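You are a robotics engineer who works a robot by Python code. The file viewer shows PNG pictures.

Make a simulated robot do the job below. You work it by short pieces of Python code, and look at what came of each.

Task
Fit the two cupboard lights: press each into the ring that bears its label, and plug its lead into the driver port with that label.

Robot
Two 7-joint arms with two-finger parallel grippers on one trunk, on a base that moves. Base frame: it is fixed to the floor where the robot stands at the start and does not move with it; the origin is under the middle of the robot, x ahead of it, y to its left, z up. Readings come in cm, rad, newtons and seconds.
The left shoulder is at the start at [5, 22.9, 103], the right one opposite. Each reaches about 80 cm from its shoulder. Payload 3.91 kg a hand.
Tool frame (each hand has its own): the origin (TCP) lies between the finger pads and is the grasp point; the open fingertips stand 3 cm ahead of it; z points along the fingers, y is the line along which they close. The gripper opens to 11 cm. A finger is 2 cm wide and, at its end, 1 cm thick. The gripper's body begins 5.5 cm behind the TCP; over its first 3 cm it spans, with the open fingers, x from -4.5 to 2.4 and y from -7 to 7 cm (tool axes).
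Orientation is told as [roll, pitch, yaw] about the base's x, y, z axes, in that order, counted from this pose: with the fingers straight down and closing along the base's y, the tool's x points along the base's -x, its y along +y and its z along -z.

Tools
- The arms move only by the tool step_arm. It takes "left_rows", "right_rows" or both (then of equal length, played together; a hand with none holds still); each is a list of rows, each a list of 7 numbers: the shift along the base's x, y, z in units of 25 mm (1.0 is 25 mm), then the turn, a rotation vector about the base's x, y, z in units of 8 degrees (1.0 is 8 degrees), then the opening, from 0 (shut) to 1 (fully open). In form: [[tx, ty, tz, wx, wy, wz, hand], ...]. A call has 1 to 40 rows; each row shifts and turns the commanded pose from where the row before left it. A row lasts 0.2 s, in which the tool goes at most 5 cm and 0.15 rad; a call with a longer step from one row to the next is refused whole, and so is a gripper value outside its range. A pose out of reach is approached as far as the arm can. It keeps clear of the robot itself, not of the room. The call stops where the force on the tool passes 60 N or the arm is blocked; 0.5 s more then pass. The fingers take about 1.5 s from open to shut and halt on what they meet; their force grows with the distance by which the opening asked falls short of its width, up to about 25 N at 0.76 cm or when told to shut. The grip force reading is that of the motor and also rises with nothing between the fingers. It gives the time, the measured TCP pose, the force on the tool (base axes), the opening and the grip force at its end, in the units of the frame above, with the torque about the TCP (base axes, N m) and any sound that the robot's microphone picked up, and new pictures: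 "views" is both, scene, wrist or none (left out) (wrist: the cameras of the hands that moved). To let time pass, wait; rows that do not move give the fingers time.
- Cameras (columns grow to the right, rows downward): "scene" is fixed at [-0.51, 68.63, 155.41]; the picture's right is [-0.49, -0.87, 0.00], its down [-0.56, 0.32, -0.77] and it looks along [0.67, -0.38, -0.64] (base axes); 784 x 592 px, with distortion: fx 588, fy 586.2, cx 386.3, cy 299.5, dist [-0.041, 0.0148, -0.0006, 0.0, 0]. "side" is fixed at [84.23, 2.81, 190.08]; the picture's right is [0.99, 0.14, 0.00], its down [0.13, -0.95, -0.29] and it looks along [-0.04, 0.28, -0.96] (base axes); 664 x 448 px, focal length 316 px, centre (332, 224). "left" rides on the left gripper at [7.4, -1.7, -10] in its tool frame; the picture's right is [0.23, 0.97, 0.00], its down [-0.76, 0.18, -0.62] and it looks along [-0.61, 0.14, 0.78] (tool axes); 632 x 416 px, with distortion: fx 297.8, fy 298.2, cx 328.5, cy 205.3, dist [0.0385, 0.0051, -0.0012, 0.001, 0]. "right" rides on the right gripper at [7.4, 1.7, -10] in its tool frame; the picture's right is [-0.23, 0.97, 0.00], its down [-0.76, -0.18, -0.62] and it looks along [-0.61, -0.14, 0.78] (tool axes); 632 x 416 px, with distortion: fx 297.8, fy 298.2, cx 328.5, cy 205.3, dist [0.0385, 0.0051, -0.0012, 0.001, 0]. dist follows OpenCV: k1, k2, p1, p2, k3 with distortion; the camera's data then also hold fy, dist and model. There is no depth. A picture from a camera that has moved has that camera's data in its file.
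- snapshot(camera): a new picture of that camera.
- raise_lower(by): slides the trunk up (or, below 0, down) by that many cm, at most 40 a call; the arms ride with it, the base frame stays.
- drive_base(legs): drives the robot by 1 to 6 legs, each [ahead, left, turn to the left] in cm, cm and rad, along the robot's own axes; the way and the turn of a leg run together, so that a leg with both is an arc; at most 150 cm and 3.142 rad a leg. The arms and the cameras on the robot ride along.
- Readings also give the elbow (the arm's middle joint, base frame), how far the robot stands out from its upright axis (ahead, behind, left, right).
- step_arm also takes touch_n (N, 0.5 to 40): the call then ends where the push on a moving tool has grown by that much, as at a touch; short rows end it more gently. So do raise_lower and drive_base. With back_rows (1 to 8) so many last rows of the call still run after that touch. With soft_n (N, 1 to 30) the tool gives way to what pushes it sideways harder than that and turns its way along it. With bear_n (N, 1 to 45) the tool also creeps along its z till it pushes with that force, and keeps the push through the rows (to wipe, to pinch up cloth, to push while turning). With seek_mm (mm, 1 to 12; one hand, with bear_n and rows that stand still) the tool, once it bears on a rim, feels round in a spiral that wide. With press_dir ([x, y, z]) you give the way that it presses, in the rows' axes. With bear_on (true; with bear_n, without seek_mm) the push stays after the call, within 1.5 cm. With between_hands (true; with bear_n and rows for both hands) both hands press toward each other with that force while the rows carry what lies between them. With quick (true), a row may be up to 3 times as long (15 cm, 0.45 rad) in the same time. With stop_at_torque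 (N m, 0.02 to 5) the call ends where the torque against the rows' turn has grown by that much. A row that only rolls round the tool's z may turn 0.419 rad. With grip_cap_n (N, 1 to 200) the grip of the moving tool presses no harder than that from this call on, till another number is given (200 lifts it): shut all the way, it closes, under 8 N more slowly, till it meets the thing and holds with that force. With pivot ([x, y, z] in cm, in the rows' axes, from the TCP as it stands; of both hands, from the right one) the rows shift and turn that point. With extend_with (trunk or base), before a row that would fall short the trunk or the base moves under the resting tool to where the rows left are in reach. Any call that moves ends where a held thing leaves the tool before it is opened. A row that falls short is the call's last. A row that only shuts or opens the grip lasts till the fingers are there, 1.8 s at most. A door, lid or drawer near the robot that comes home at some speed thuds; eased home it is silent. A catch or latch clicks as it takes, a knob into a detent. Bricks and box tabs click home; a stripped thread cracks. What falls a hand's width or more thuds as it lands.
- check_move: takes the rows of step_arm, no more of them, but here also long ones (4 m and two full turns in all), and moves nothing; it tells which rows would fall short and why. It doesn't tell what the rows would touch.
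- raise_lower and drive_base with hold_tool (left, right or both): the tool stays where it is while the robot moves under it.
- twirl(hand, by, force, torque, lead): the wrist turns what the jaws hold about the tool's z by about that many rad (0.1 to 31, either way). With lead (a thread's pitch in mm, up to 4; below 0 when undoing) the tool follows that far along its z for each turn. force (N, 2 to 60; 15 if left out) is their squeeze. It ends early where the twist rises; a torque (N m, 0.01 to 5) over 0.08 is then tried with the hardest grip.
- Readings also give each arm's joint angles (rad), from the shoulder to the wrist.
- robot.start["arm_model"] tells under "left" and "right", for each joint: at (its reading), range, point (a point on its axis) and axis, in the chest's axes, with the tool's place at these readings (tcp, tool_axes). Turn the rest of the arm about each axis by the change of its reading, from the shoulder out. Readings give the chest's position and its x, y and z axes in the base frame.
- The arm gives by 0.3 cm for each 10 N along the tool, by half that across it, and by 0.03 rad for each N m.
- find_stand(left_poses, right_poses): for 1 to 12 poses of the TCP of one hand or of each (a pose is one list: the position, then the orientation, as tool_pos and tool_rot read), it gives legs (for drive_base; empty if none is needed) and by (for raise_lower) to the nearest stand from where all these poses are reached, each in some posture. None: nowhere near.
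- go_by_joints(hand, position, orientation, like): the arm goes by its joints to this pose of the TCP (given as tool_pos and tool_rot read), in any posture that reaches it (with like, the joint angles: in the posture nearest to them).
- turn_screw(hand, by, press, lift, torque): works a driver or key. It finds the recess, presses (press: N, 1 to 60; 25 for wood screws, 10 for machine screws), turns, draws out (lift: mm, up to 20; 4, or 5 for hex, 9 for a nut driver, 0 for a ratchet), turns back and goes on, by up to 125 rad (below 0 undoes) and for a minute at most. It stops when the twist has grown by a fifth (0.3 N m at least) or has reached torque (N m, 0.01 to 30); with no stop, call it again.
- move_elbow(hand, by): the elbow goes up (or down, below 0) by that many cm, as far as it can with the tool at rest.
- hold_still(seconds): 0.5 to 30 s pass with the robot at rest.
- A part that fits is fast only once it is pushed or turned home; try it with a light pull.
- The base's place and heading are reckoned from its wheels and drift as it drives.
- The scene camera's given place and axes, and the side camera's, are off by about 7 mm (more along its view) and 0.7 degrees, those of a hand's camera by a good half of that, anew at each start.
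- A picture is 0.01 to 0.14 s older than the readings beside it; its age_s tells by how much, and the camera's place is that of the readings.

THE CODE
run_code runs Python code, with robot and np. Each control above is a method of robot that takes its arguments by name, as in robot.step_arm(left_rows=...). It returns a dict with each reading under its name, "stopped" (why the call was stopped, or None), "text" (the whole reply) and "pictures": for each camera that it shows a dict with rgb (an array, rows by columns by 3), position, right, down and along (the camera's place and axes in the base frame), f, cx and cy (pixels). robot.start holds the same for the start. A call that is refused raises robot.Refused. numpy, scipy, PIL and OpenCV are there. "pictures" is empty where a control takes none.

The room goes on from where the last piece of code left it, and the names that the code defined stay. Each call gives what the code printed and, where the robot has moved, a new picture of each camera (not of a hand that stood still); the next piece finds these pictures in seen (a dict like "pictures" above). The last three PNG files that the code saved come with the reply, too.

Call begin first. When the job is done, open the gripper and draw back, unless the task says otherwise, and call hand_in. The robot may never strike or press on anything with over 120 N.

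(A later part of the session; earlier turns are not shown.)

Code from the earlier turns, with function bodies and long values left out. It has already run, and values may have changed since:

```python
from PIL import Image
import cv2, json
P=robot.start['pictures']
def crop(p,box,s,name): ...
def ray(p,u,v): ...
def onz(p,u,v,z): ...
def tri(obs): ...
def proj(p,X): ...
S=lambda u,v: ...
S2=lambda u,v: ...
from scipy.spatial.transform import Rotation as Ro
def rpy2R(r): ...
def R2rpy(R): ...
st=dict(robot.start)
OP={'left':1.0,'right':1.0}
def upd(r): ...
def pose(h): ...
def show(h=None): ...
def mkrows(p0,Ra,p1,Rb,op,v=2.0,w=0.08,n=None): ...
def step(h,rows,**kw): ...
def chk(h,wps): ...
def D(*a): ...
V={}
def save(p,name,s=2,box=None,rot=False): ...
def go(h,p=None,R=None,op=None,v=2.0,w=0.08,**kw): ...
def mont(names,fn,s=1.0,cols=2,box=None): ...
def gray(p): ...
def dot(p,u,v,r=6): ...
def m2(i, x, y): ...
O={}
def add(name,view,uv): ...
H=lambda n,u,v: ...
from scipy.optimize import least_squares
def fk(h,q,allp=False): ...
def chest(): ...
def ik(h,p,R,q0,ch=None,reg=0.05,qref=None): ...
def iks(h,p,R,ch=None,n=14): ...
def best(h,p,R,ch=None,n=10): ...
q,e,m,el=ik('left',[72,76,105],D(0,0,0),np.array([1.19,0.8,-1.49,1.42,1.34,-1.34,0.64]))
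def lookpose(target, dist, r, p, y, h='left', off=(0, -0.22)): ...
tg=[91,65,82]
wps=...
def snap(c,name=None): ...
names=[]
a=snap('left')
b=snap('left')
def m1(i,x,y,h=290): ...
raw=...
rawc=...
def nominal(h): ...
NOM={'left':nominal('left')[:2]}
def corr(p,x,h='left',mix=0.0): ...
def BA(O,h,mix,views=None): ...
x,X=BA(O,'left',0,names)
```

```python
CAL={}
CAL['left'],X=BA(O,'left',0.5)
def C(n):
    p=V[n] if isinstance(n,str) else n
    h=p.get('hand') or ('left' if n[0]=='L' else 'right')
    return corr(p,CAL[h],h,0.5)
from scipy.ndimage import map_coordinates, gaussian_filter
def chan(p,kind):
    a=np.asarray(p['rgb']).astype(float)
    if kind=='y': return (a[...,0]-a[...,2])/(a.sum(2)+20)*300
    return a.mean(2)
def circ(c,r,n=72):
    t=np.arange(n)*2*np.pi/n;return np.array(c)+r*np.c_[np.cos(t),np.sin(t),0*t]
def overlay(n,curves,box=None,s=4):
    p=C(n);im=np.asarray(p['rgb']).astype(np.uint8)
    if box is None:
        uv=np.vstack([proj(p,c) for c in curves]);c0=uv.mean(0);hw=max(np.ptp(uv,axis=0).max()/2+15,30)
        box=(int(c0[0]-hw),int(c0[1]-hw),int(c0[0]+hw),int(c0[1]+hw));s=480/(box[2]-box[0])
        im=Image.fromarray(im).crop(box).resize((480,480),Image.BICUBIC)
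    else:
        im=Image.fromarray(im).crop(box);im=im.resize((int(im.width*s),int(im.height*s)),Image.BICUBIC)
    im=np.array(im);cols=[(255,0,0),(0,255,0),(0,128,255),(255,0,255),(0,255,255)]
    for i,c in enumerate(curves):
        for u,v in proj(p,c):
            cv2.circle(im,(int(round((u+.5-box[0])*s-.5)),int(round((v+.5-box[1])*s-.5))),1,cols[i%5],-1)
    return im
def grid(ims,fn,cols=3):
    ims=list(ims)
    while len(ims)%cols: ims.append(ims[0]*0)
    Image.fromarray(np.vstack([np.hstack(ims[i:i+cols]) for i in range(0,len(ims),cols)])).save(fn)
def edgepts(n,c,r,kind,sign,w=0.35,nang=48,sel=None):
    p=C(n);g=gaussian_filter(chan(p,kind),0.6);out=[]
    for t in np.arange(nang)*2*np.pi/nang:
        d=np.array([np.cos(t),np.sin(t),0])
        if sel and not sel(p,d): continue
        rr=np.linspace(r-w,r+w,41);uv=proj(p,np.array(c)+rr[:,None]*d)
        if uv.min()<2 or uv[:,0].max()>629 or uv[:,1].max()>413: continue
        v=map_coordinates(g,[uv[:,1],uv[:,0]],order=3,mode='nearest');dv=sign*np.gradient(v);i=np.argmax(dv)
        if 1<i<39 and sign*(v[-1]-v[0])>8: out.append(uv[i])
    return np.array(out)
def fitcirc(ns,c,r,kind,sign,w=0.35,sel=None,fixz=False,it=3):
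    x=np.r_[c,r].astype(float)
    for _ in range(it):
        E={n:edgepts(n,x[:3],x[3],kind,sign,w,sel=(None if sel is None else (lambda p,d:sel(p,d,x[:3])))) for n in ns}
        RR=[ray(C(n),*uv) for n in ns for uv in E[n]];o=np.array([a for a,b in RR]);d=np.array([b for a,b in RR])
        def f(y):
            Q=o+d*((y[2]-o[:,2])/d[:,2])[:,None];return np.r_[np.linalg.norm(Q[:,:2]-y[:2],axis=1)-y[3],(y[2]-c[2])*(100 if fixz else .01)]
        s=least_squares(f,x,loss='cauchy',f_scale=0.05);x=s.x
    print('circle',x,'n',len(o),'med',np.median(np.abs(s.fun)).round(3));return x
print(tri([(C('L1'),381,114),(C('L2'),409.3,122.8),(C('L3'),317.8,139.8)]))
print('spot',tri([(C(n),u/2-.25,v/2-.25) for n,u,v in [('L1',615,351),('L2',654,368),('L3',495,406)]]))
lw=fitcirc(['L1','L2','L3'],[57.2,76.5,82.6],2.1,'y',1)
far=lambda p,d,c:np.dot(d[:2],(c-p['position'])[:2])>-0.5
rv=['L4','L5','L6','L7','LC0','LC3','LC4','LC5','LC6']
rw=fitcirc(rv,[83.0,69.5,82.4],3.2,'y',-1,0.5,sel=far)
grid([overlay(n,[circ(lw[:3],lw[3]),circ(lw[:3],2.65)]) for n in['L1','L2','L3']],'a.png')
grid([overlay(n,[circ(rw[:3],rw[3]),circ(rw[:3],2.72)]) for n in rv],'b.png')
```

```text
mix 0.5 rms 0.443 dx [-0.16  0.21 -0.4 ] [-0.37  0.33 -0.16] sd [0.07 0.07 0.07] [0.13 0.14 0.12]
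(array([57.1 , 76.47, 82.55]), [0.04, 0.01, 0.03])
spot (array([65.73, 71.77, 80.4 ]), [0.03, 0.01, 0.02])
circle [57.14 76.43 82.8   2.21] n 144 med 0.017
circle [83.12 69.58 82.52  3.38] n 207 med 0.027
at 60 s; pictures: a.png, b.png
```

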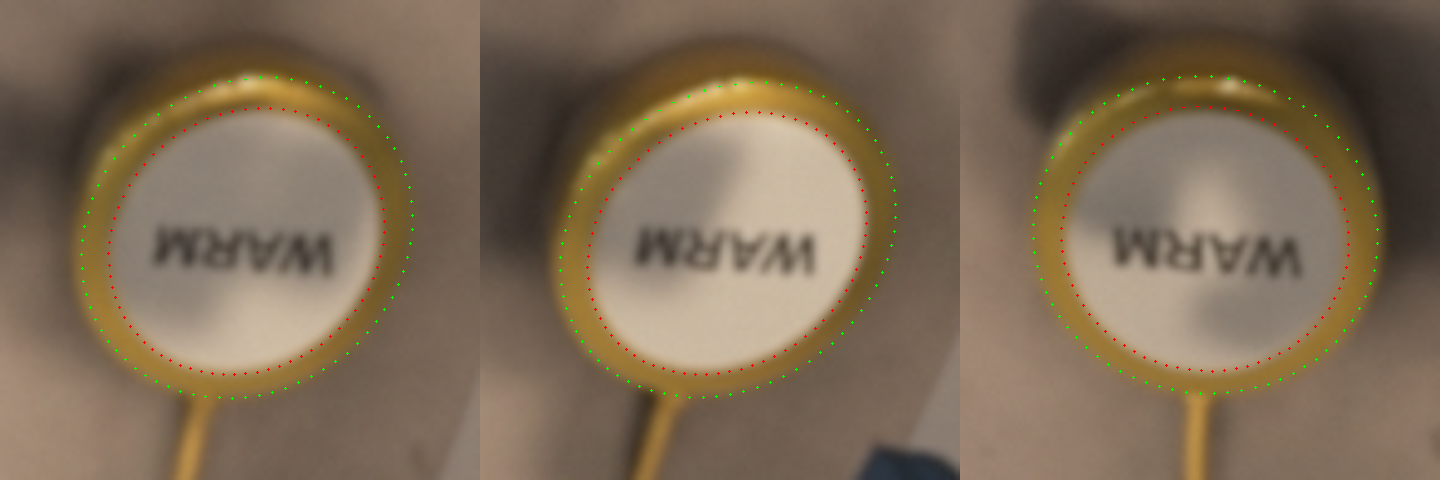

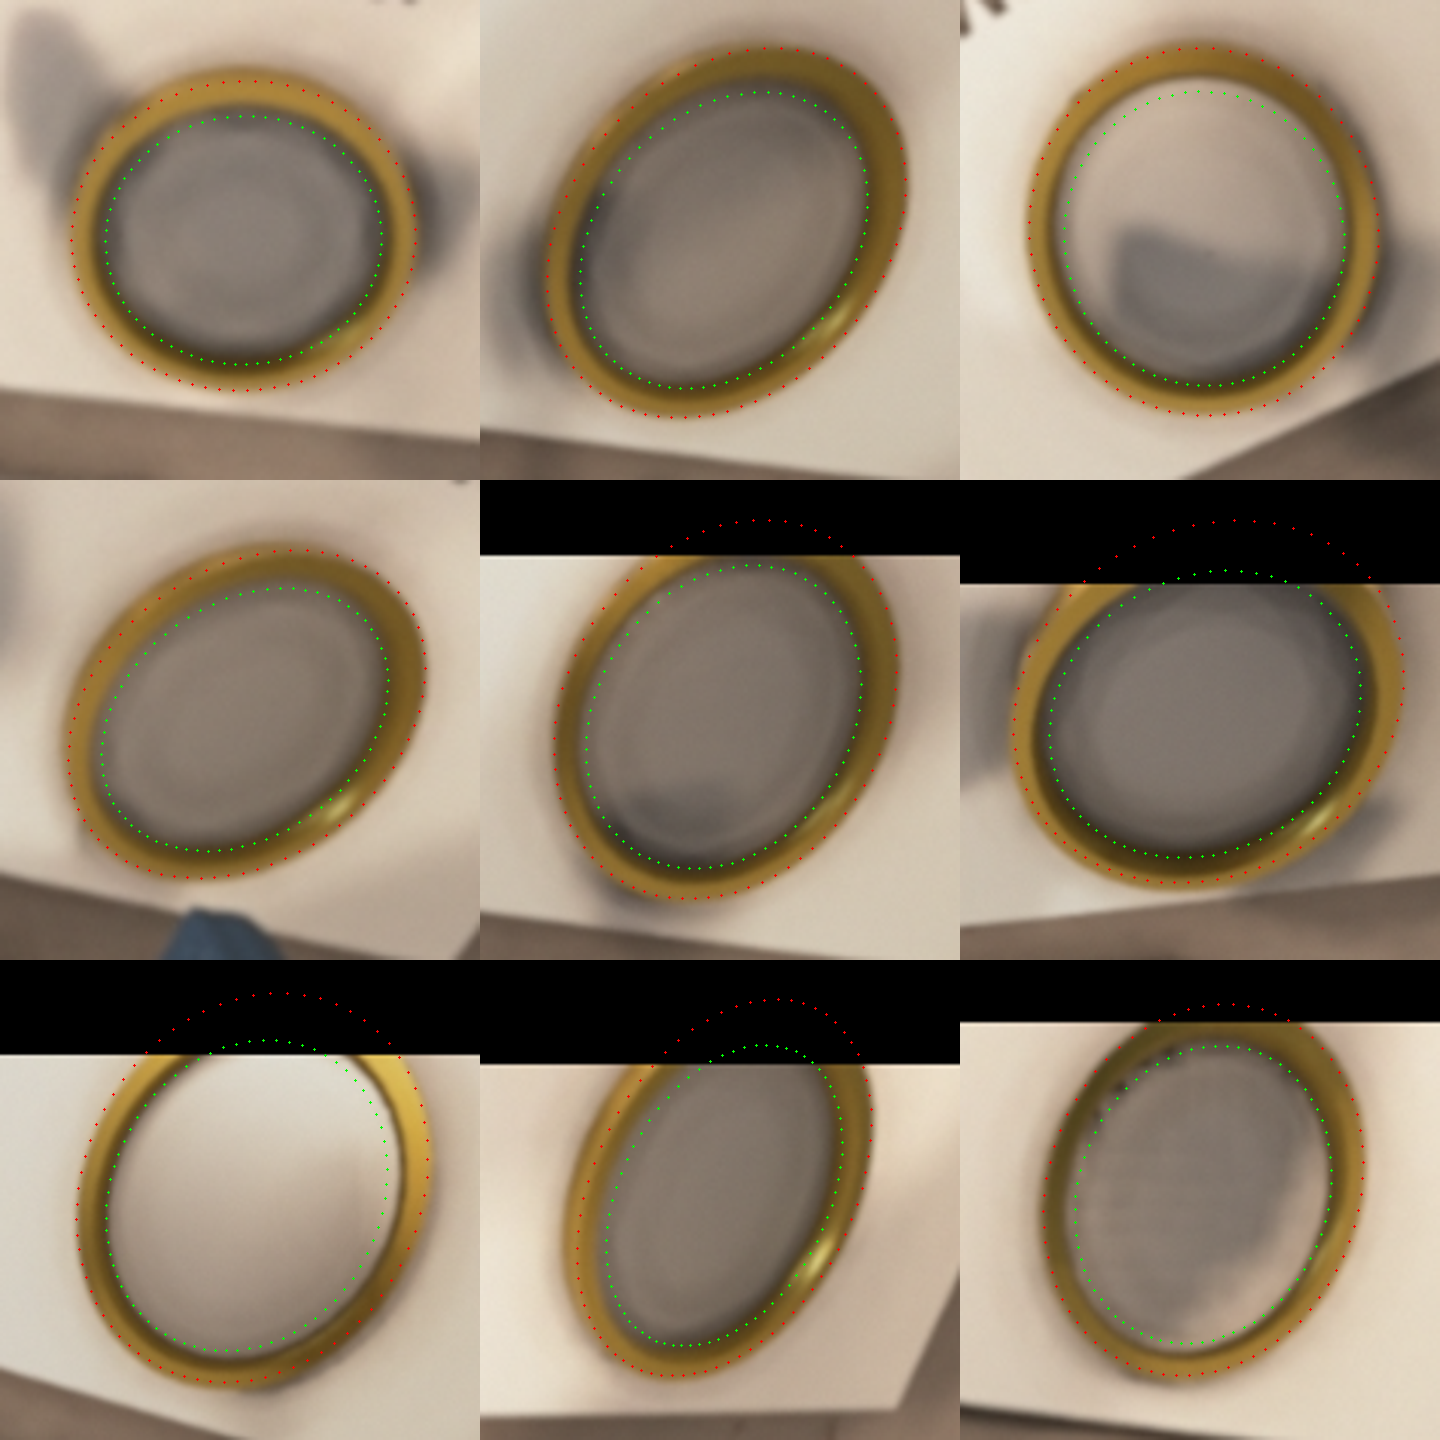

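```python
RW=rw[:3].copy()
def hold(h,op,n=1,**kw): return step(h,[[0,0,0,0,0,0,op]]*n,**kw)
def rel(h,d,n=None,v=1.0,**kw):
    d=np.array(d,float)
    if n is None: n=int(max(1,np.ceil(np.linalg.norm(d)/v)))
    return step(h,[list(map(float,d/n/2.5))+[0,0,0,OP[h]]]*n,**kw)
go('left',[66,71.5,95],D(0,0,0),op=0.0)
go('left',[66,71.5,85],D(0,0,0));hold('left',0,2);show('left');snap('left','Lshut')
r=rel('left',[0,0,-2.6],n=26,touch_n=3);print(r['text'])
snap('left','Ltouch')
rel('left',[0,0,3]);show('left')
save(V['Ltouch'],'a.png',4,(220,60,440,260))
```

```text
left pos [66.08, 71.4, 84.9] rpy [-0.2 -0.1  0.2] F [-0.2, -0.7, 0.0] M [0.01, 0.0, 0.02] op 0.0 gf 17.3 
   q [1.004, 1.232, -1.499, 2.096, 1.164, -1.269, 0.929] elb [47.62, 92.79, 113.67]
   stopped: None base [31.72, 41.9, -0.004] chest [31.75, 41.58, 119.91] t 65.3
STOP stopped in row 22 (left hand): the force on the tool changed by as much as was asked; the commanded pose now lies on the row's line, as far along as the tool got
clock: 70.1
left_tool_pos: [66.03, 71.61, 82.95]
left_tool_rot: [-0.003, -0.002, 0.003]
left_force: [-0.2, 0.4, 0.8]
left_moment: [-0.01, 0.02, -0.01]
left_opening: 0.0
left_gripper_force: 17.3
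left_joint angles: [0.969, 1.215, -1.515, 2.059, 1.129, -1.227, 0.923]
left_elbow: [47.65, 92.8, 112.88]
right_tool_pos: [66.02, 29.83, 127.05]
right_tool_rot: [0.0, 0.001, 0.001]
right_force: [-0.8, 0.4, -0.2]
right_moment: [0.04, -0.02, 0.02]
right_opening: 10.99
right_gripper_force: 0.1
right_joint angles: [2.285, 0.602, -1.548, 1.81, -0.881, 1.822, -1.841]
right_elbow: [56.77, 2.5, 137.36]
left joints allow a turn about the tool's z of: [4.014, -2.094]
trunk travel left (down, up): [-42.0, 8.3]
robot x, y, heading: [31.72, 41.9, -0.004]
stands out: [38.8, 29.5, 57.6, 44.6]
chest position: [31.75, 41.58, 119.91]
chest axes: [[1.0, -0.0043, 0.0], [0.0043, 1.0, 0.0], [0.0, 0.0, 1.0]]
stopped in row 22 (left hand): the force on the tool changed by as much as was asked; the commanded pose now lies on the row's line, as far along as the tool got
left pos [66.14, 71.39, 85.85] rpy [-0.2 -0.1  0.2] F [-0.3, -0.6, -0.6] M [-0.01, 0.03, 0.02] op 0.0 gf 17.3 
   q [1.009, 1.244, -1.475, 2.11, 1.183, -1.292, 0.92] elb [47.23, 93.2, 113.72]
   stopped: None base [31.72, 41.9, -0.004] chest [31.75, 41.58, 119.91] t 71.8
at 72 s; pictures: scene, left, side, a.png
```

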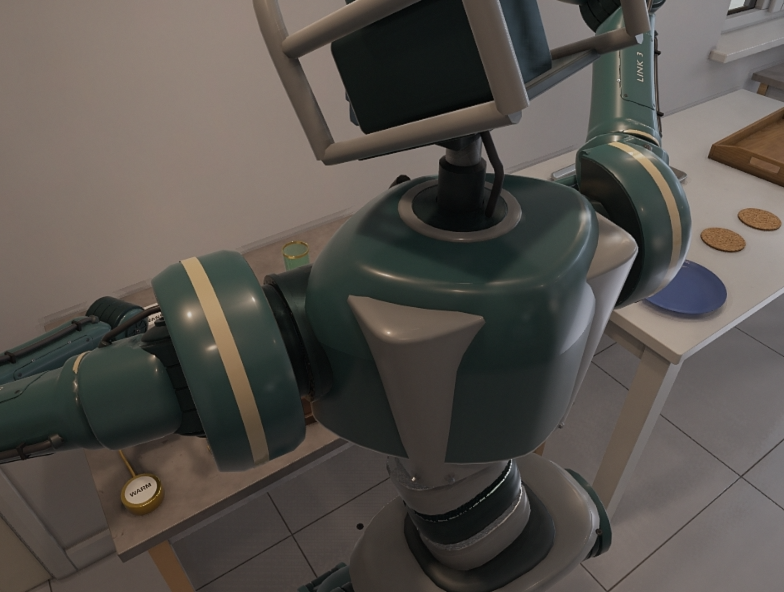

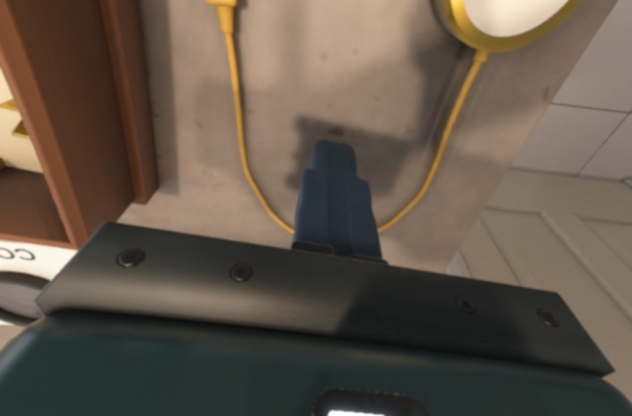

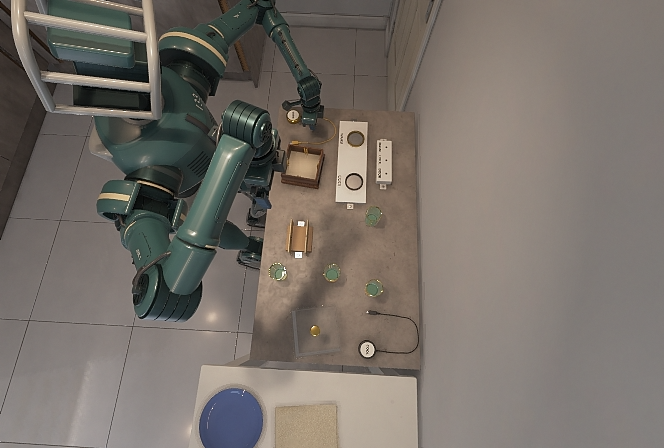

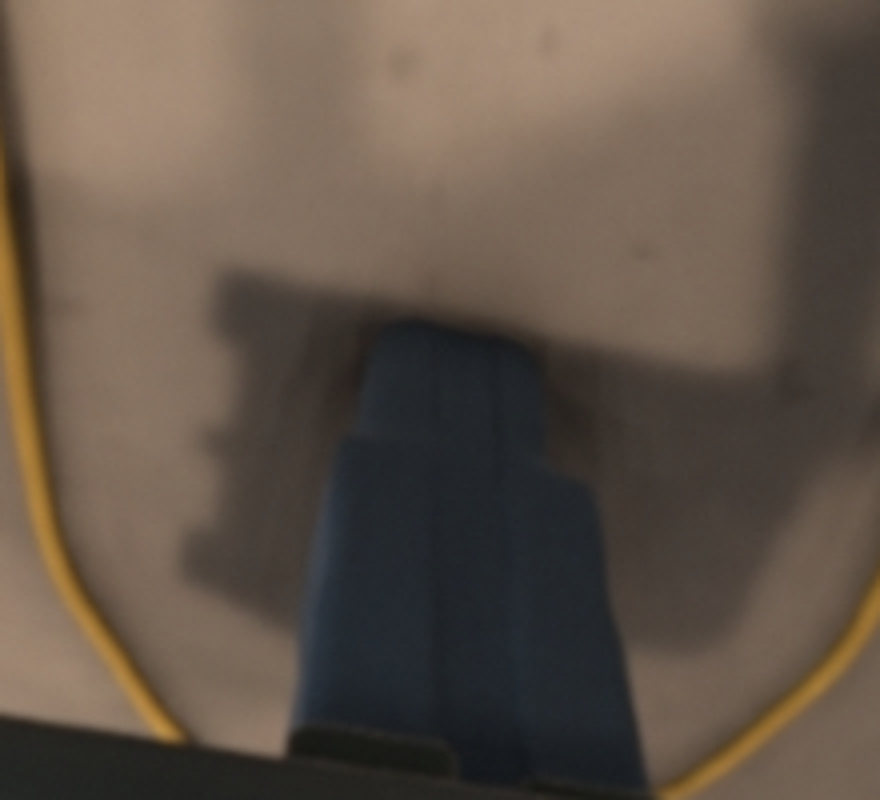

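```python
def toolcam(h):
    Rc,pos=NOM[h];x=CAL[h];pos=pos+Rc@x[:3];Rc=Rc@Ro.from_rotvec(x[3:6]).as_matrix()
    q={k:v for k,v in P[h].items()};q.update(position=pos,right=Rc[:,0],down=Rc[:,1],along=Rc[:,2]);return q
tc=toolcam('left');print(tc['position'])
def ovt(p,h,curves,box,s):
    im=Image.fromarray(np.asarray(p['rgb']).astype(np.uint8)).crop(box);im=np.array(im.resize((int(im.width*s),int(im.height*s)),Image.BICUBIC))
    im=(255*(im/255.)**0.6).astype(np.uint8)
    cols=[(255,0,0),(0,255,0),(0,128,255),(255,0,255),(0,255,255)]
    for i,c in enumerate(curves):
        for u,v in proj(toolcam(h),c): cv2.circle(im,(int(round((u+.5-box[0])*s-.5)),int(round((v+.5-box[1])*s-.5))),1,cols[i%5],-1)
    return im
def poly(ps,n=10): 
    ps=np.array(ps,float);return np.vstack([np.linspace(ps[i],ps[i+1],n) for i in range(len(ps)-1)])
fin=lambda y:poly([[1,y,-1],[1,y,3],[-1,y,3],[-1,y,-1]])
grid([ovt(V['L2'],'left',[fin(-5.5)],(160,100,240,180),7),ovt(V['L2'],'left',[fin(5.5)],(410,150,490,230),7),ovt(V['Lshut'],'left',[fin(0)],(295,125,375,205),7)],'a.png')
print('spot',tri([(C(n),u/2-.25,v/2-.25) for n,u,v in [('L1',615,351),('L2',654,368),('L3',495,406)]]+[(C(dict(seen['left'],hand='left',tcp=pose('left'))),335.5,131.5)]))
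```

```text
[  7.4   -1.94 -10.5 ]
spot (array([65.97, 71.76, 80.1 ]), [0.04, 0.07, 0.05, 0.08])
at 72 s; pictures: a.png
```

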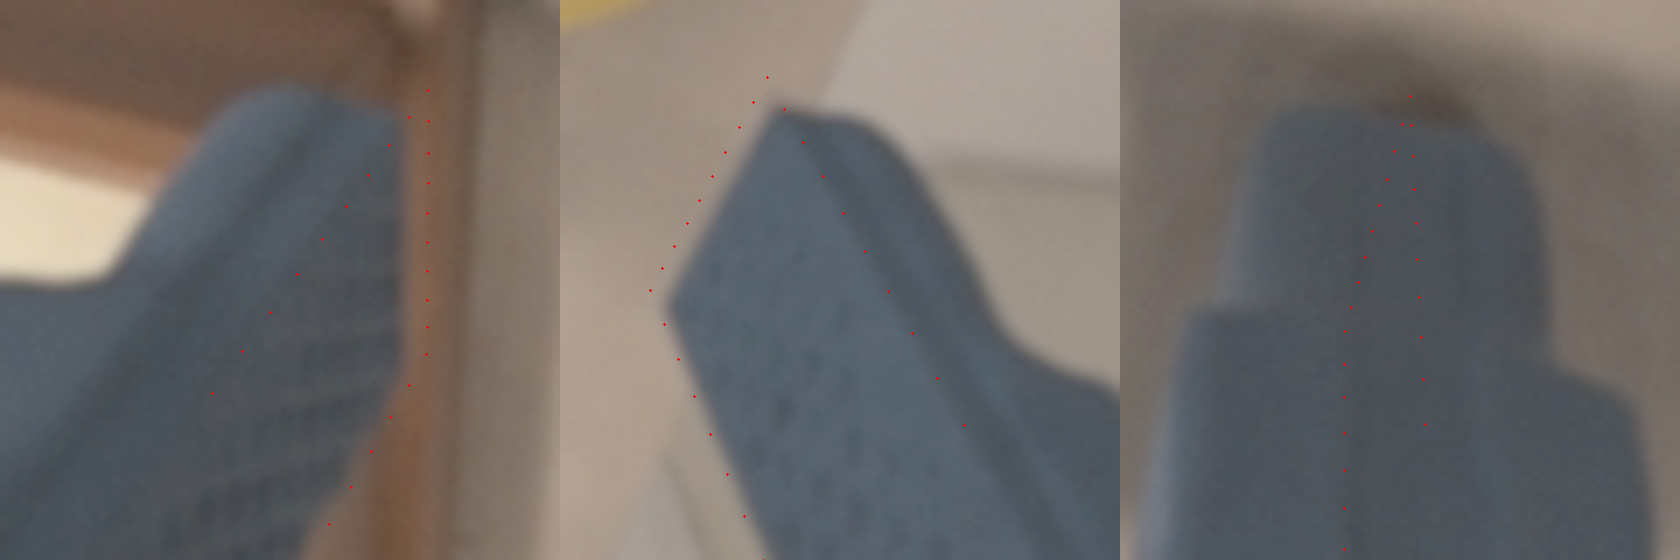

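```python
FING={'left':[((1,-1),(216.6,116.4)),((-1,-1),(217.2,153.8)),((1,1),(440.2,164.9)),((-1,1),(424.9,193.1))]}
def BA2(O,h,mix=0.5,views=None):
    keys=[k for k in O if sum(1 for n in O[k] if views is None or n in views)>=2]
    X0=np.concatenate([tri([(V[n],*uv) for n,uv in O[k].items() if views is None or n in views])[0] for k in keys])
    def f(x):
        r=[];Cc={}
        for j,k in enumerate(keys):
            for n,uv in O[k].items():
                if views is not None and n not in views: continue
                if n not in Cc: Cc[n]=corr(V[n],x[:6],h,mix)
                r+=list((proj(Cc[n],x[8+3*j:11+3*j])[0]-uv)*(1 if k[0:2] in('pW','pC','pD') else .5))
        CAL[h]=x[:6];t=toolcam(h)
        for (sx,sy),uv in FING[h]: r+=list(proj(t,[sx*x[6],sy*5.5,x[7]])[0]-uv)
        return np.r_[r,x[:3]/0.35*.5,x[3:6]/0.006*.5]
    s=least_squares(f,np.r_[np.zeros(6),1,3,X0],x_scale=np.r_[1,1,1,.02,.02,.02,1,1,np.ones(len(X0))]);f(s.x)
    print('rms',np.sqrt(np.mean(s.fun[:-6]**2)).round(3),'dx',s.x[:3],np.degrees(s.x[3:6]),'finger',s.x[6:8],s.fun[-14:-6],toolcam(h)['position'])
    return {k:s.x[8+3*j:11+3*j] for j,k in enumerate(keys)}
X=BA2(O,'left');print(X)
lw=fitcirc(['L1','L2','L3'],[57.2,76.5,82.6],2.1,'y',1)
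rw=fitcirc(rv,[83.0,69.5,82.4],3.3,'y',-1,0.5,sel=far)
go('left',[64,73,91],D(0,0,0),op=0.75)
go('left',[57.1,76.4,88],D(0,0,5));upd(robot.hold_still(seconds=0.5));snap('left','LW1');show('left')
lw=fitcirc(['L1','L2','L3','LW1'],lw[:3],2.2,'y',1)
```

```text
rms 0.46 dx [-0.09  0.22 -0.34] [-0.34  0.17 -0.03] finger [0.94 2.62] [ 0.45  0.28  0.01 -0.86  0.36 -0.08 -0.45  0.9 ] [  7.37  -1.86 -10.46]
{'pW': array([95.1 , 67.15, 83.09]), 'pC': array([95.6 , 61.68, 83.08]), 'pD': array([96.1 , 56.22, 83.09]), 'panFL': array([76.  , 76.94, 81.74]), 'panBL': array([86.88, 77.96, 81.85]), 'panBR': array([90.07, 43.98, 81.64]), 'drvBL': array([96.73, 70.17, 83.  ])}
circle [57.19 76.47 82.72  2.21] n 144 med 0.018
circle [83.16 69.61 82.53  3.37] n 207 med 0.032
left pos [57.31, 76.38, 88.08] rpy [0.2 0.3 4.5] F [0.4, -0.1, -0.3] M [0.0, 0.01, -0.02] op 8.19 gf 0.0 
   q [0.927, 1.609, -1.494, 2.363, 1.162, -1.171, 0.923] elb [37.99, 95.52, 119.73]
   stopped: None base [31.72, 41.9, -0.004] chest [31.76, 41.58, 119.91] t 74.8
circle [57.21 76.5  82.67  2.22] n 192 med 0.022
at 75 s; pictures: scene, left, side
```

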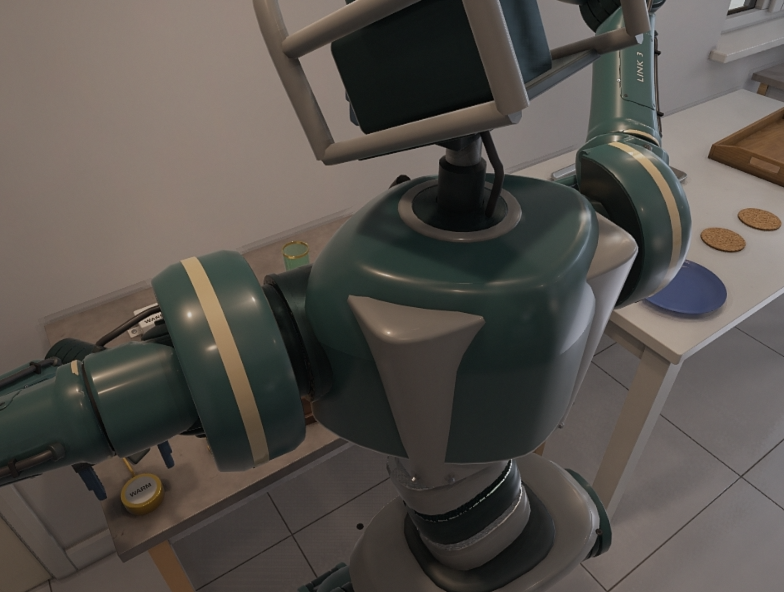

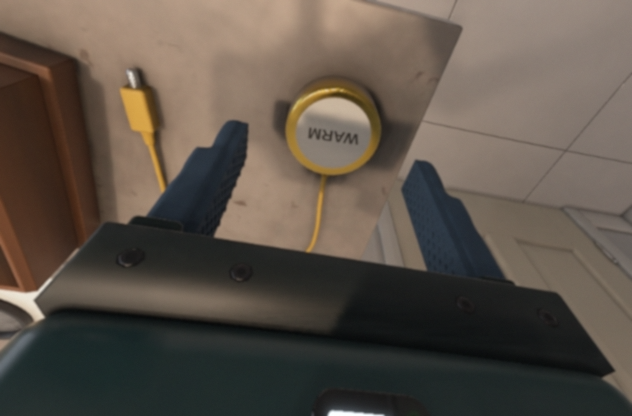

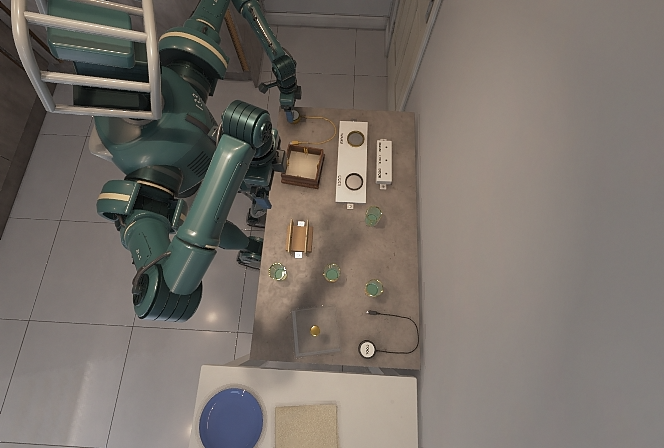

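```python
def fine(h,name=None):
    # better pose: mean of the reading and of the camera's data
    upd(robot.hold_still(seconds=0.5));p=snap(h,name);p['hand']=h
    t,R=p['tcp'];Rc=np.c_[p['right'],p['down'],p['along']];R2=Rc@NOM[h][0].T
    U,_,Vt=np.linalg.svd(R+R2);Rm=U@Vt;t2=p['position']-Rm@NOM[h][1];tm=(t+t2)/2
    st[h+'_tool_pos']=list(np.round(tm,3));st[h+'_tool_rot']=list(R2rpy(Rm));return p
go('left',[57.2,76.5,87],D(0,0,-15),op=0.68);fine('left')
go('left',[57.2,76.5,84.05],D(0,0,-15),v=0.6,touch_n=6);fine('left','LW2');show('left')
hold('left',0.0,1);hold('left',0.0,2);show('left');fine('left','LW3')
mont(['LW2','LW3'],'a.png',2,2,(200,40,460,260))
```

```text
left pos [np.float64(57.211), np.float64(76.512), np.float64(84.16)] rpy [ -0.   -0.1 -14.9] F [-0.7, -0.4, 0.5] M [-0.01, -0.03, -0.03] op 7.52 gf 0.0 
   q [0.841, 1.548, -1.536, 2.288, 1.058, -1.075, 0.616] elb [39.21, 95.36, 118.29]
   stopped: None base [31.72, 41.9, -0.004] chest [31.75, 41.58, 119.91] t 78.8
left pos [57.3, 76.58, 84.21] rpy [ -0.1  -0.2 -14.8] F [0.6, -0.9, 0.6] M [0.0, -0.02, -0.01] op 5.32 gf 24.8 
   q [0.841, 1.55, -1.536, 2.288, 1.058, -1.075, 0.616] elb [39.21, 95.36, 118.29]
   stopped: None base [31.72, 41.9, -0.004] chest [31.75, 41.58, 119.91] t 80.5
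at 81 s; pictures: scene, left, side, a.png
```

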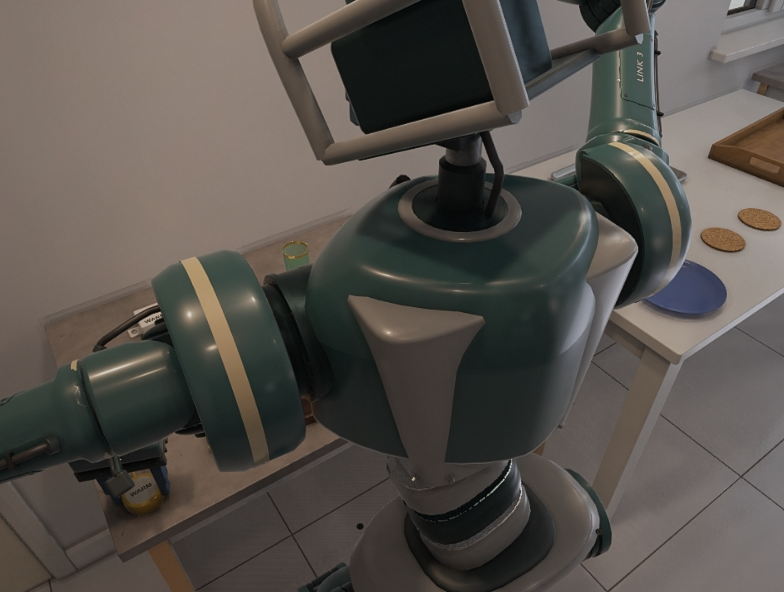

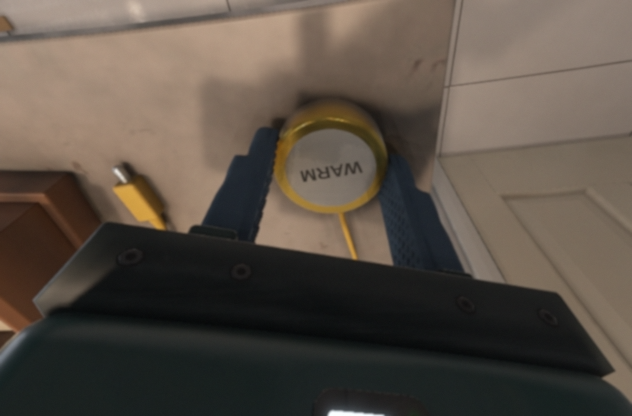

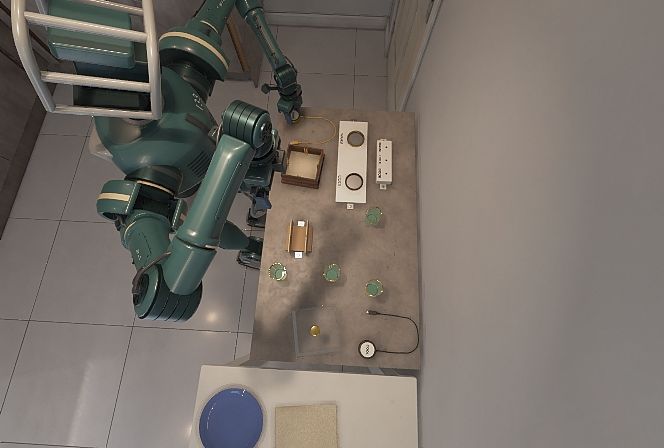

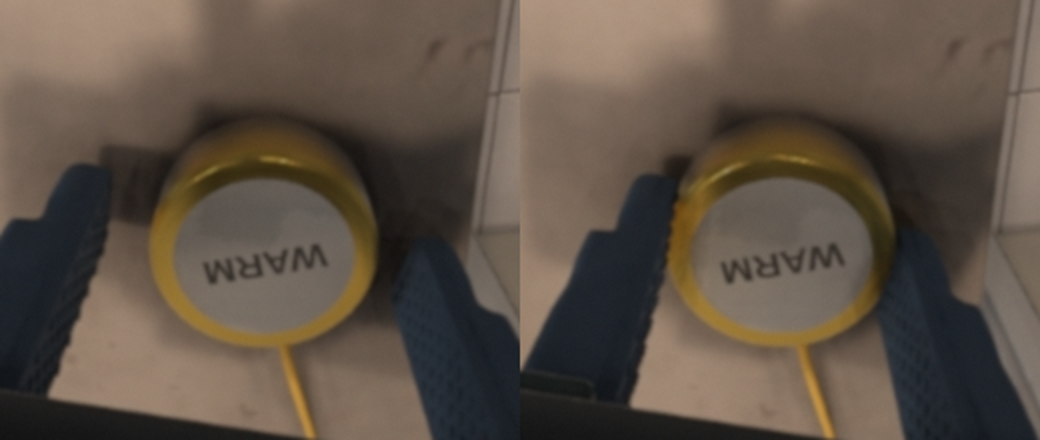

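```python
def show(h=None):
    for hh in ([h] if h else ['left','right']):
        print(hh,'pos',np.round(st[hh+'_tool_pos'],2),'rpy',np.round(np.degrees(st[hh+'_tool_rot']),1),'F',st[hh+'_force'],'M',st[hh+'_moment'],'op',st[hh+'_opening'],'gf',st[hh+'_gripper_force'],'\n   q',st[hh+'_joint angles'],'elb',st[hh+'_elbow'])
    print('   stopped:',st['stopped'],'base',st['robot x, y, heading'],'chest',st['chest position'],'t',st['clock'])
l3=fitcirc(['LW3'],[57.2,76.5,82.67],2.2,'y',1,fixz=True);t,R=pose('left');LO=R.T@(l3[:3]-t);print('light top in tool',LO)
print(chk('right',[([64,38,112],D(50,10,10))]))
go('right',[64,38,112],D(50,10,10));show('right')
go('left',[57.5,76.5,90],D(0,0,-15),v=1)
go('left',[66,74,100],D(0,0,0),v=1);show('left')
save(snap('right'),'a.png',2)
```

```text
circle [57.18 76.5  82.67  2.15] n 48 med 0.002
light top in tool [ 0.03 -0.02  1.5 ]
every row is in reach
right pos [ 63.96  38.03 111.98] rpy [50.   9.9  9.8] F [-0.1, -0.1, -0.7] M [0.02, -0.02, 0.0] op 10.99 gf 0.1 
   q [1.669, 0.874, -1.527, 2.15, -0.874, 0.937, -2.133] elb [58.03, -4.06, 121.66]
   stopped: None base [31.72, 41.9, -0.004] chest [31.94, 41.56, 119.69] t 83.9
STOP stopped in row 6 (left hand): the held thing left the tool; the commanded pose is now the measured one
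left pos [ 65.85  74.05 100.07] rpy [-0.1  0.2  0. ] F [0.0, -0.2, -0.4] M [0.0, 0.02, 0.0] op 0.0 gf 20.0 
   q [1.161, 1.398, -1.154, 2.227, 1.529, -1.625, 0.815] elb [44.02, 94.54, 117.78]
   stopped: None base [31.72, 41.9, -0.004] chest [31.95, 41.56, 119.69] t 89.1
at 89 s; pictures: scene, right, left, side, a.png
```

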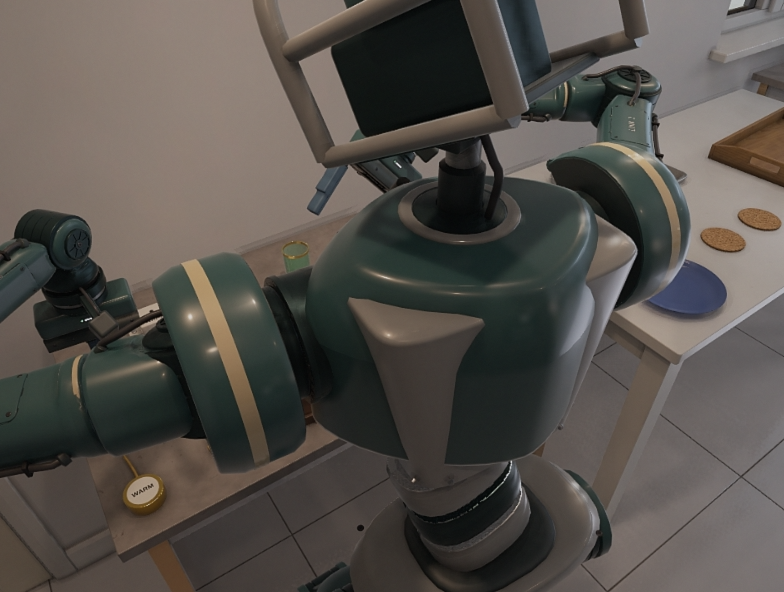

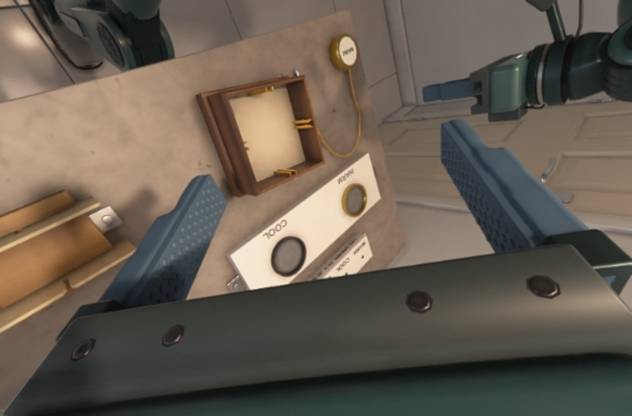

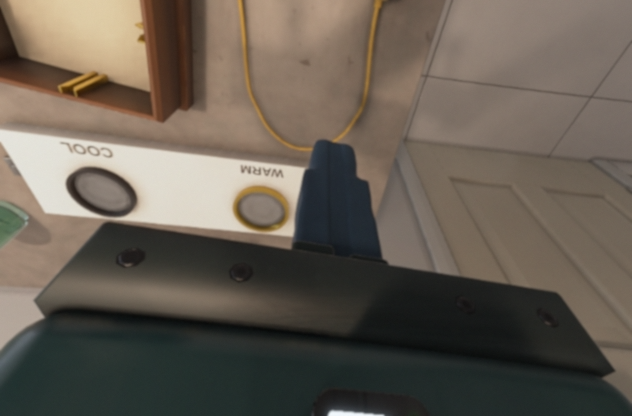

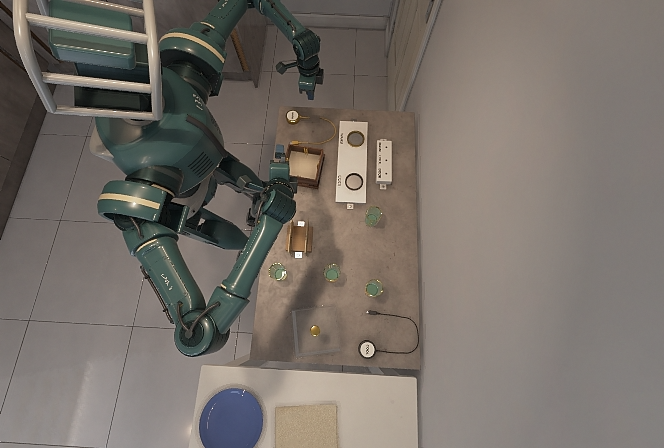

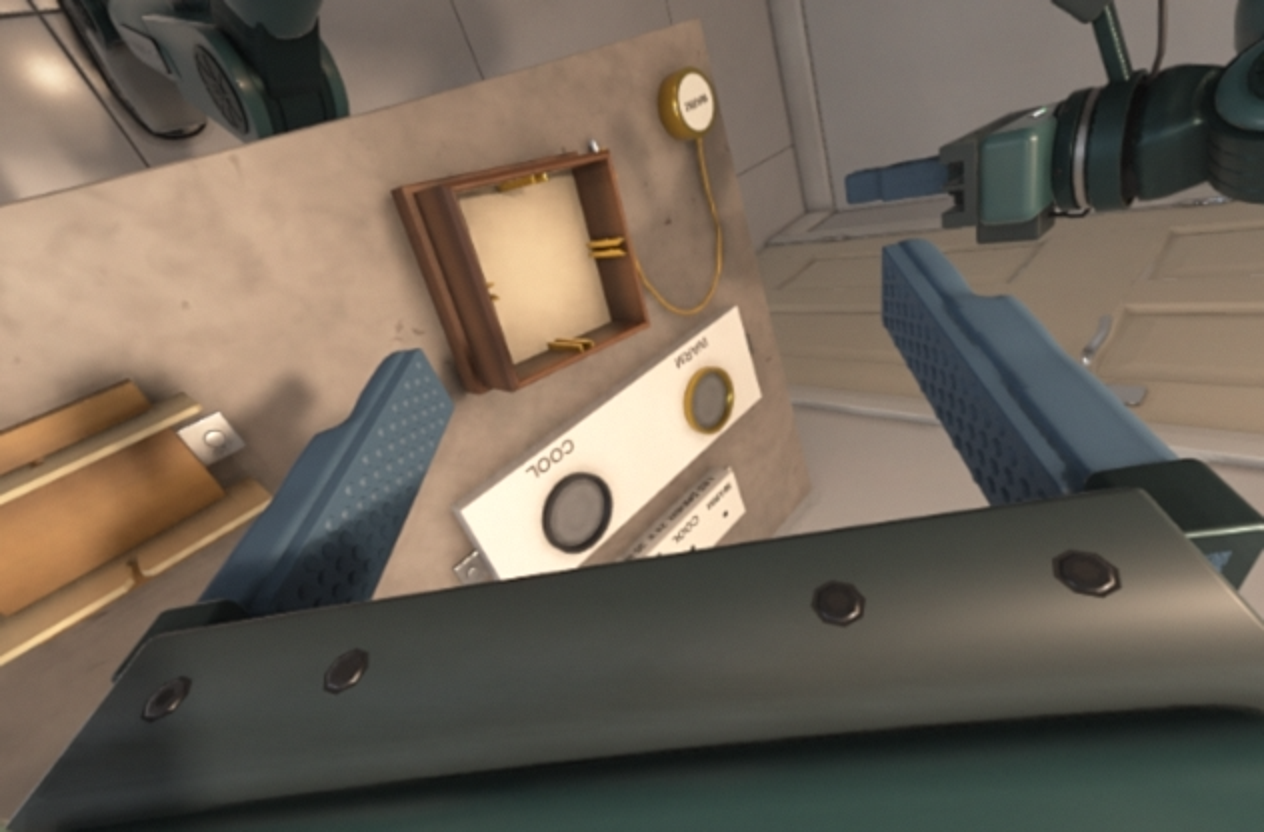

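```python
class Stop(Exception): pass
def must(r):
    if r['stopped']: raise Stop(r['stopped'])
    return r
go('left',[60,75,93],D(0,0,-15),op=0.7)
go('left',[56.8,76.3,89],D(0,0,-15));fine('left','LW4')
go('left',[54,76.5,88],D(0,-25,-15));fine('left','LW5');show('left')
lw=fitcirc(['LW4','LW5'],[57.0,76.3,82.67],2.2,'y',1,w=0.45)
grid([overlay(n,[circ(lw[:3],lw[3]),circ([lw[0],lw[1],80.33],2.7),circ([lw[0],lw[1],82.3],2.7)]) for n in['LW4','LW5']],'a.png',2)
save(V['LW5'],'b.png',5,(240,20,440,200))
```

```text
SHORT left 0.95 6.5 [54.9  76.7  88.21]
left pos [54.87 76.74 88.09] rpy [ -0.1 -18.5 -15.2] F [-0.2, -0.6, 0.6] M [-0.01, -0.02, 0.0] op 7.64 gf 0.1 
   q [0.806, 1.873, -1.639, 2.51, 0.717, -0.688, 0.745] elb [31.53, 94.82, 124.53]
   stopped: None base [31.72, 41.9, -0.004] chest [31.92, 41.54, 119.73] t 93.8
circle [57.03 76.32 82.47  2.22] n 96 med 0.021
at 94 s; pictures: scene, left, side, a.png, b.png
```

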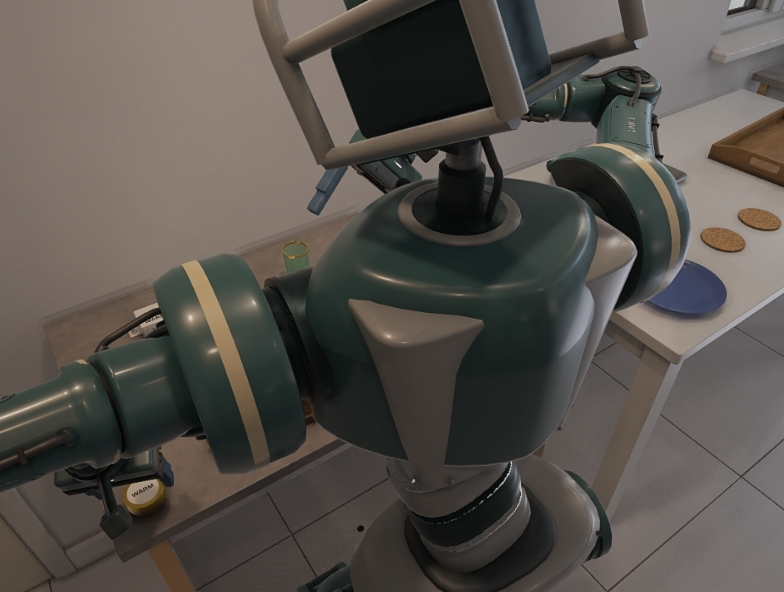

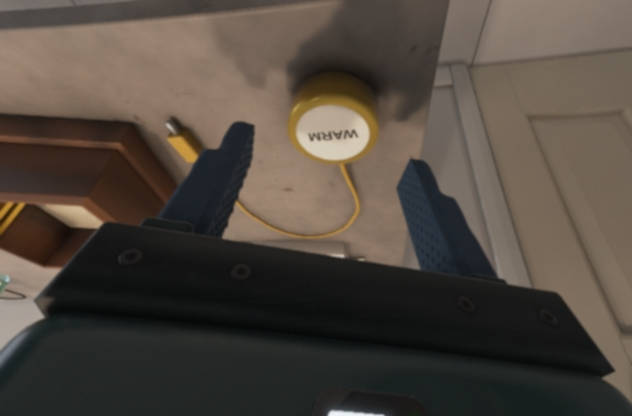

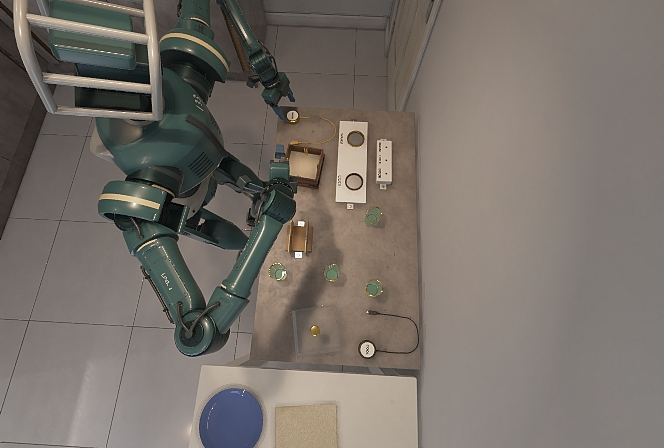

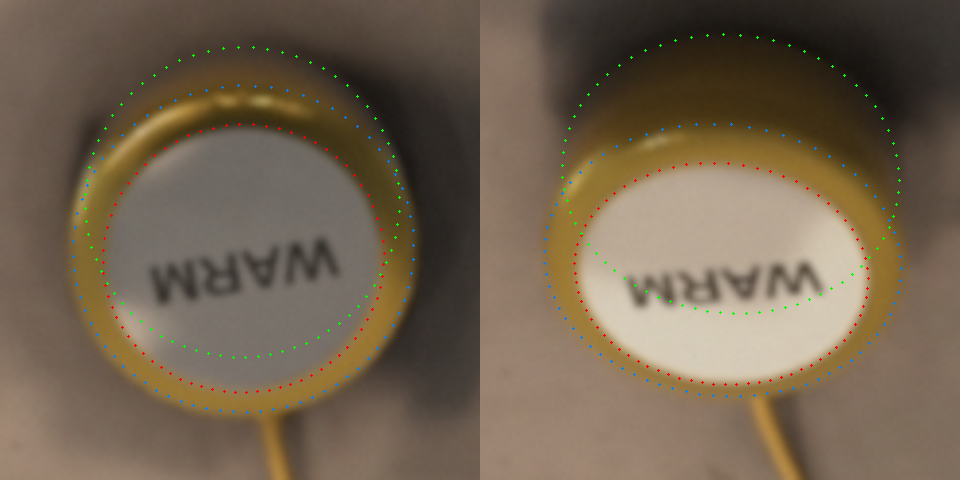

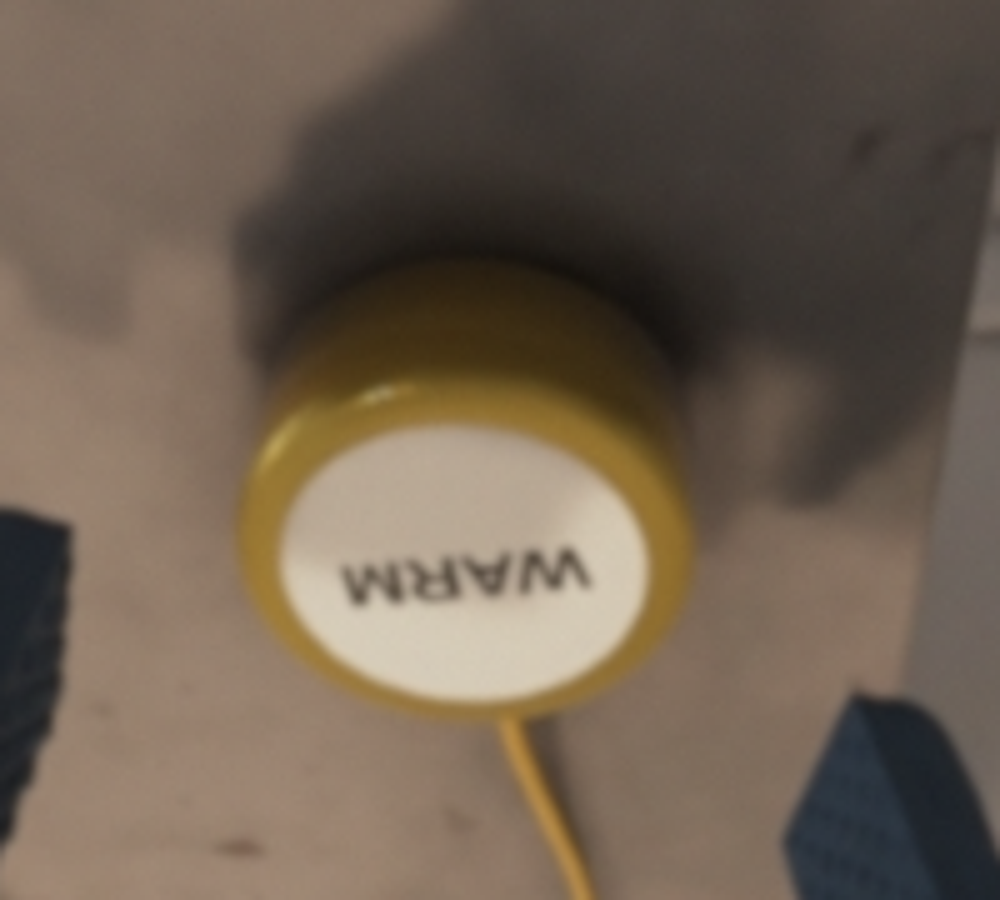

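```python
go('left',[57.05,76.3,87],D(0,0,-15),op=0.68);fine('left')
go('left',[57.05,76.3,83.4],D(0,0,-15),v=0.5,touch_n=5);fine('left','LW6');show('left')
hold('left',0.0,1);hold('left',0.0,2);fine('left','LW7');show('left')
def lightin(n,h='left',kind='y',sign=1,z0=None,r=2.2):
    p=C(n);t,R=V[n]['tcp'];c=t+R@(LO if z0 is None else np.array([0,0,z0]))
    x=fitcirc([n],c,r,kind,sign,fixz=True);return R.T@(x[:3]-t),x[3]
print(lightin('LW7',z0=0.85))
must(rel('left',[0,0,1],n=5));fine('left','LW8');show('left');print(lightin('LW8',z0=0.85))
upd(robot.hold_still(seconds=3));fine('left','LW9');show('left');print(lightin('LW9',z0=0.85))
mont(['LW6','LW7','LW8','LW9'],'a.png',2,2,(200,40,460,260))
```

```text
left pos [57.13 76.32 83.49] rpy [  0.1  -0.1 -15. ] F [-0.6, 0.3, -0.8] M [0.01, 0.02, -0.02] op 7.46 gf 0.1 
   q [0.775, 1.538, -1.482, 2.288, 1.038, -1.077, 0.632] elb [39.63, 95.45, 117.72]
   stopped: None base [31.72, 41.9, -0.004] chest [31.91, 41.54, 119.73] t 98.2
left pos [57.15 76.37 83.43] rpy [ -0.2  -0.1 -14.9] F [0.9, -0.1, -0.1] M [0.03, -0.03, -0.01] op 5.4 gf 24.9 
   q [0.775, 1.541, -1.48, 2.286, 1.047, -1.072, 0.621] elb [39.5, 95.45, 117.69]
   stopped: None base [31.72, 41.9, -0.004] chest [31.91, 41.53, 119.73] t 100.6
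circle [57.1  76.37 82.55  2.15] n 48 med 0.001
(array([ 0.1 , -0.05,  0.85]), np.float64(2.153252639064092))
left pos [57.12 76.44 84.42] rpy [ -0.2  -0.1 -14.9] F [-0.4, -0.3, -0.1] M [0.02, 0.0, 0.03] op 5.4 gf 25.0 
   q [0.787, 1.56, -1.466, 2.304, 1.073, -1.089, 0.611] elb [39.0, 95.41, 118.46]
   stopped: None base [31.72, 41.9, -0.004] chest [31.91, 41.54, 119.73] t 102.6
circle [57.05 76.44 83.57  2.15] n 48 med 0.005
(array([ 0.03, -0.05,  0.85]), np.float64(2.1482535564848555))
left pos [57.1  76.45 84.4 ] rpy [ -0.2  -0.1 -14.9] F [0.4, 0.5, -0.6] M [-0.02, 0.02, 0.02] op 5.4 gf 24.6 
   q [0.787, 1.559, -1.466, 2.304, 1.073, -1.089, 0.611] elb [39.0, 95.41, 118.46]
   stopped: None base [31.72, 41.9, -0.004] chest [31.91, 41.54, 119.73] t 106.1
circle [57.04 76.44 83.56  2.14] n 48 med 0.001
(array([ 0.04, -0.06,  0.85]), np.float64(2.144340968775914))
at 106 s; pictures: scene, left, side, a.png
```

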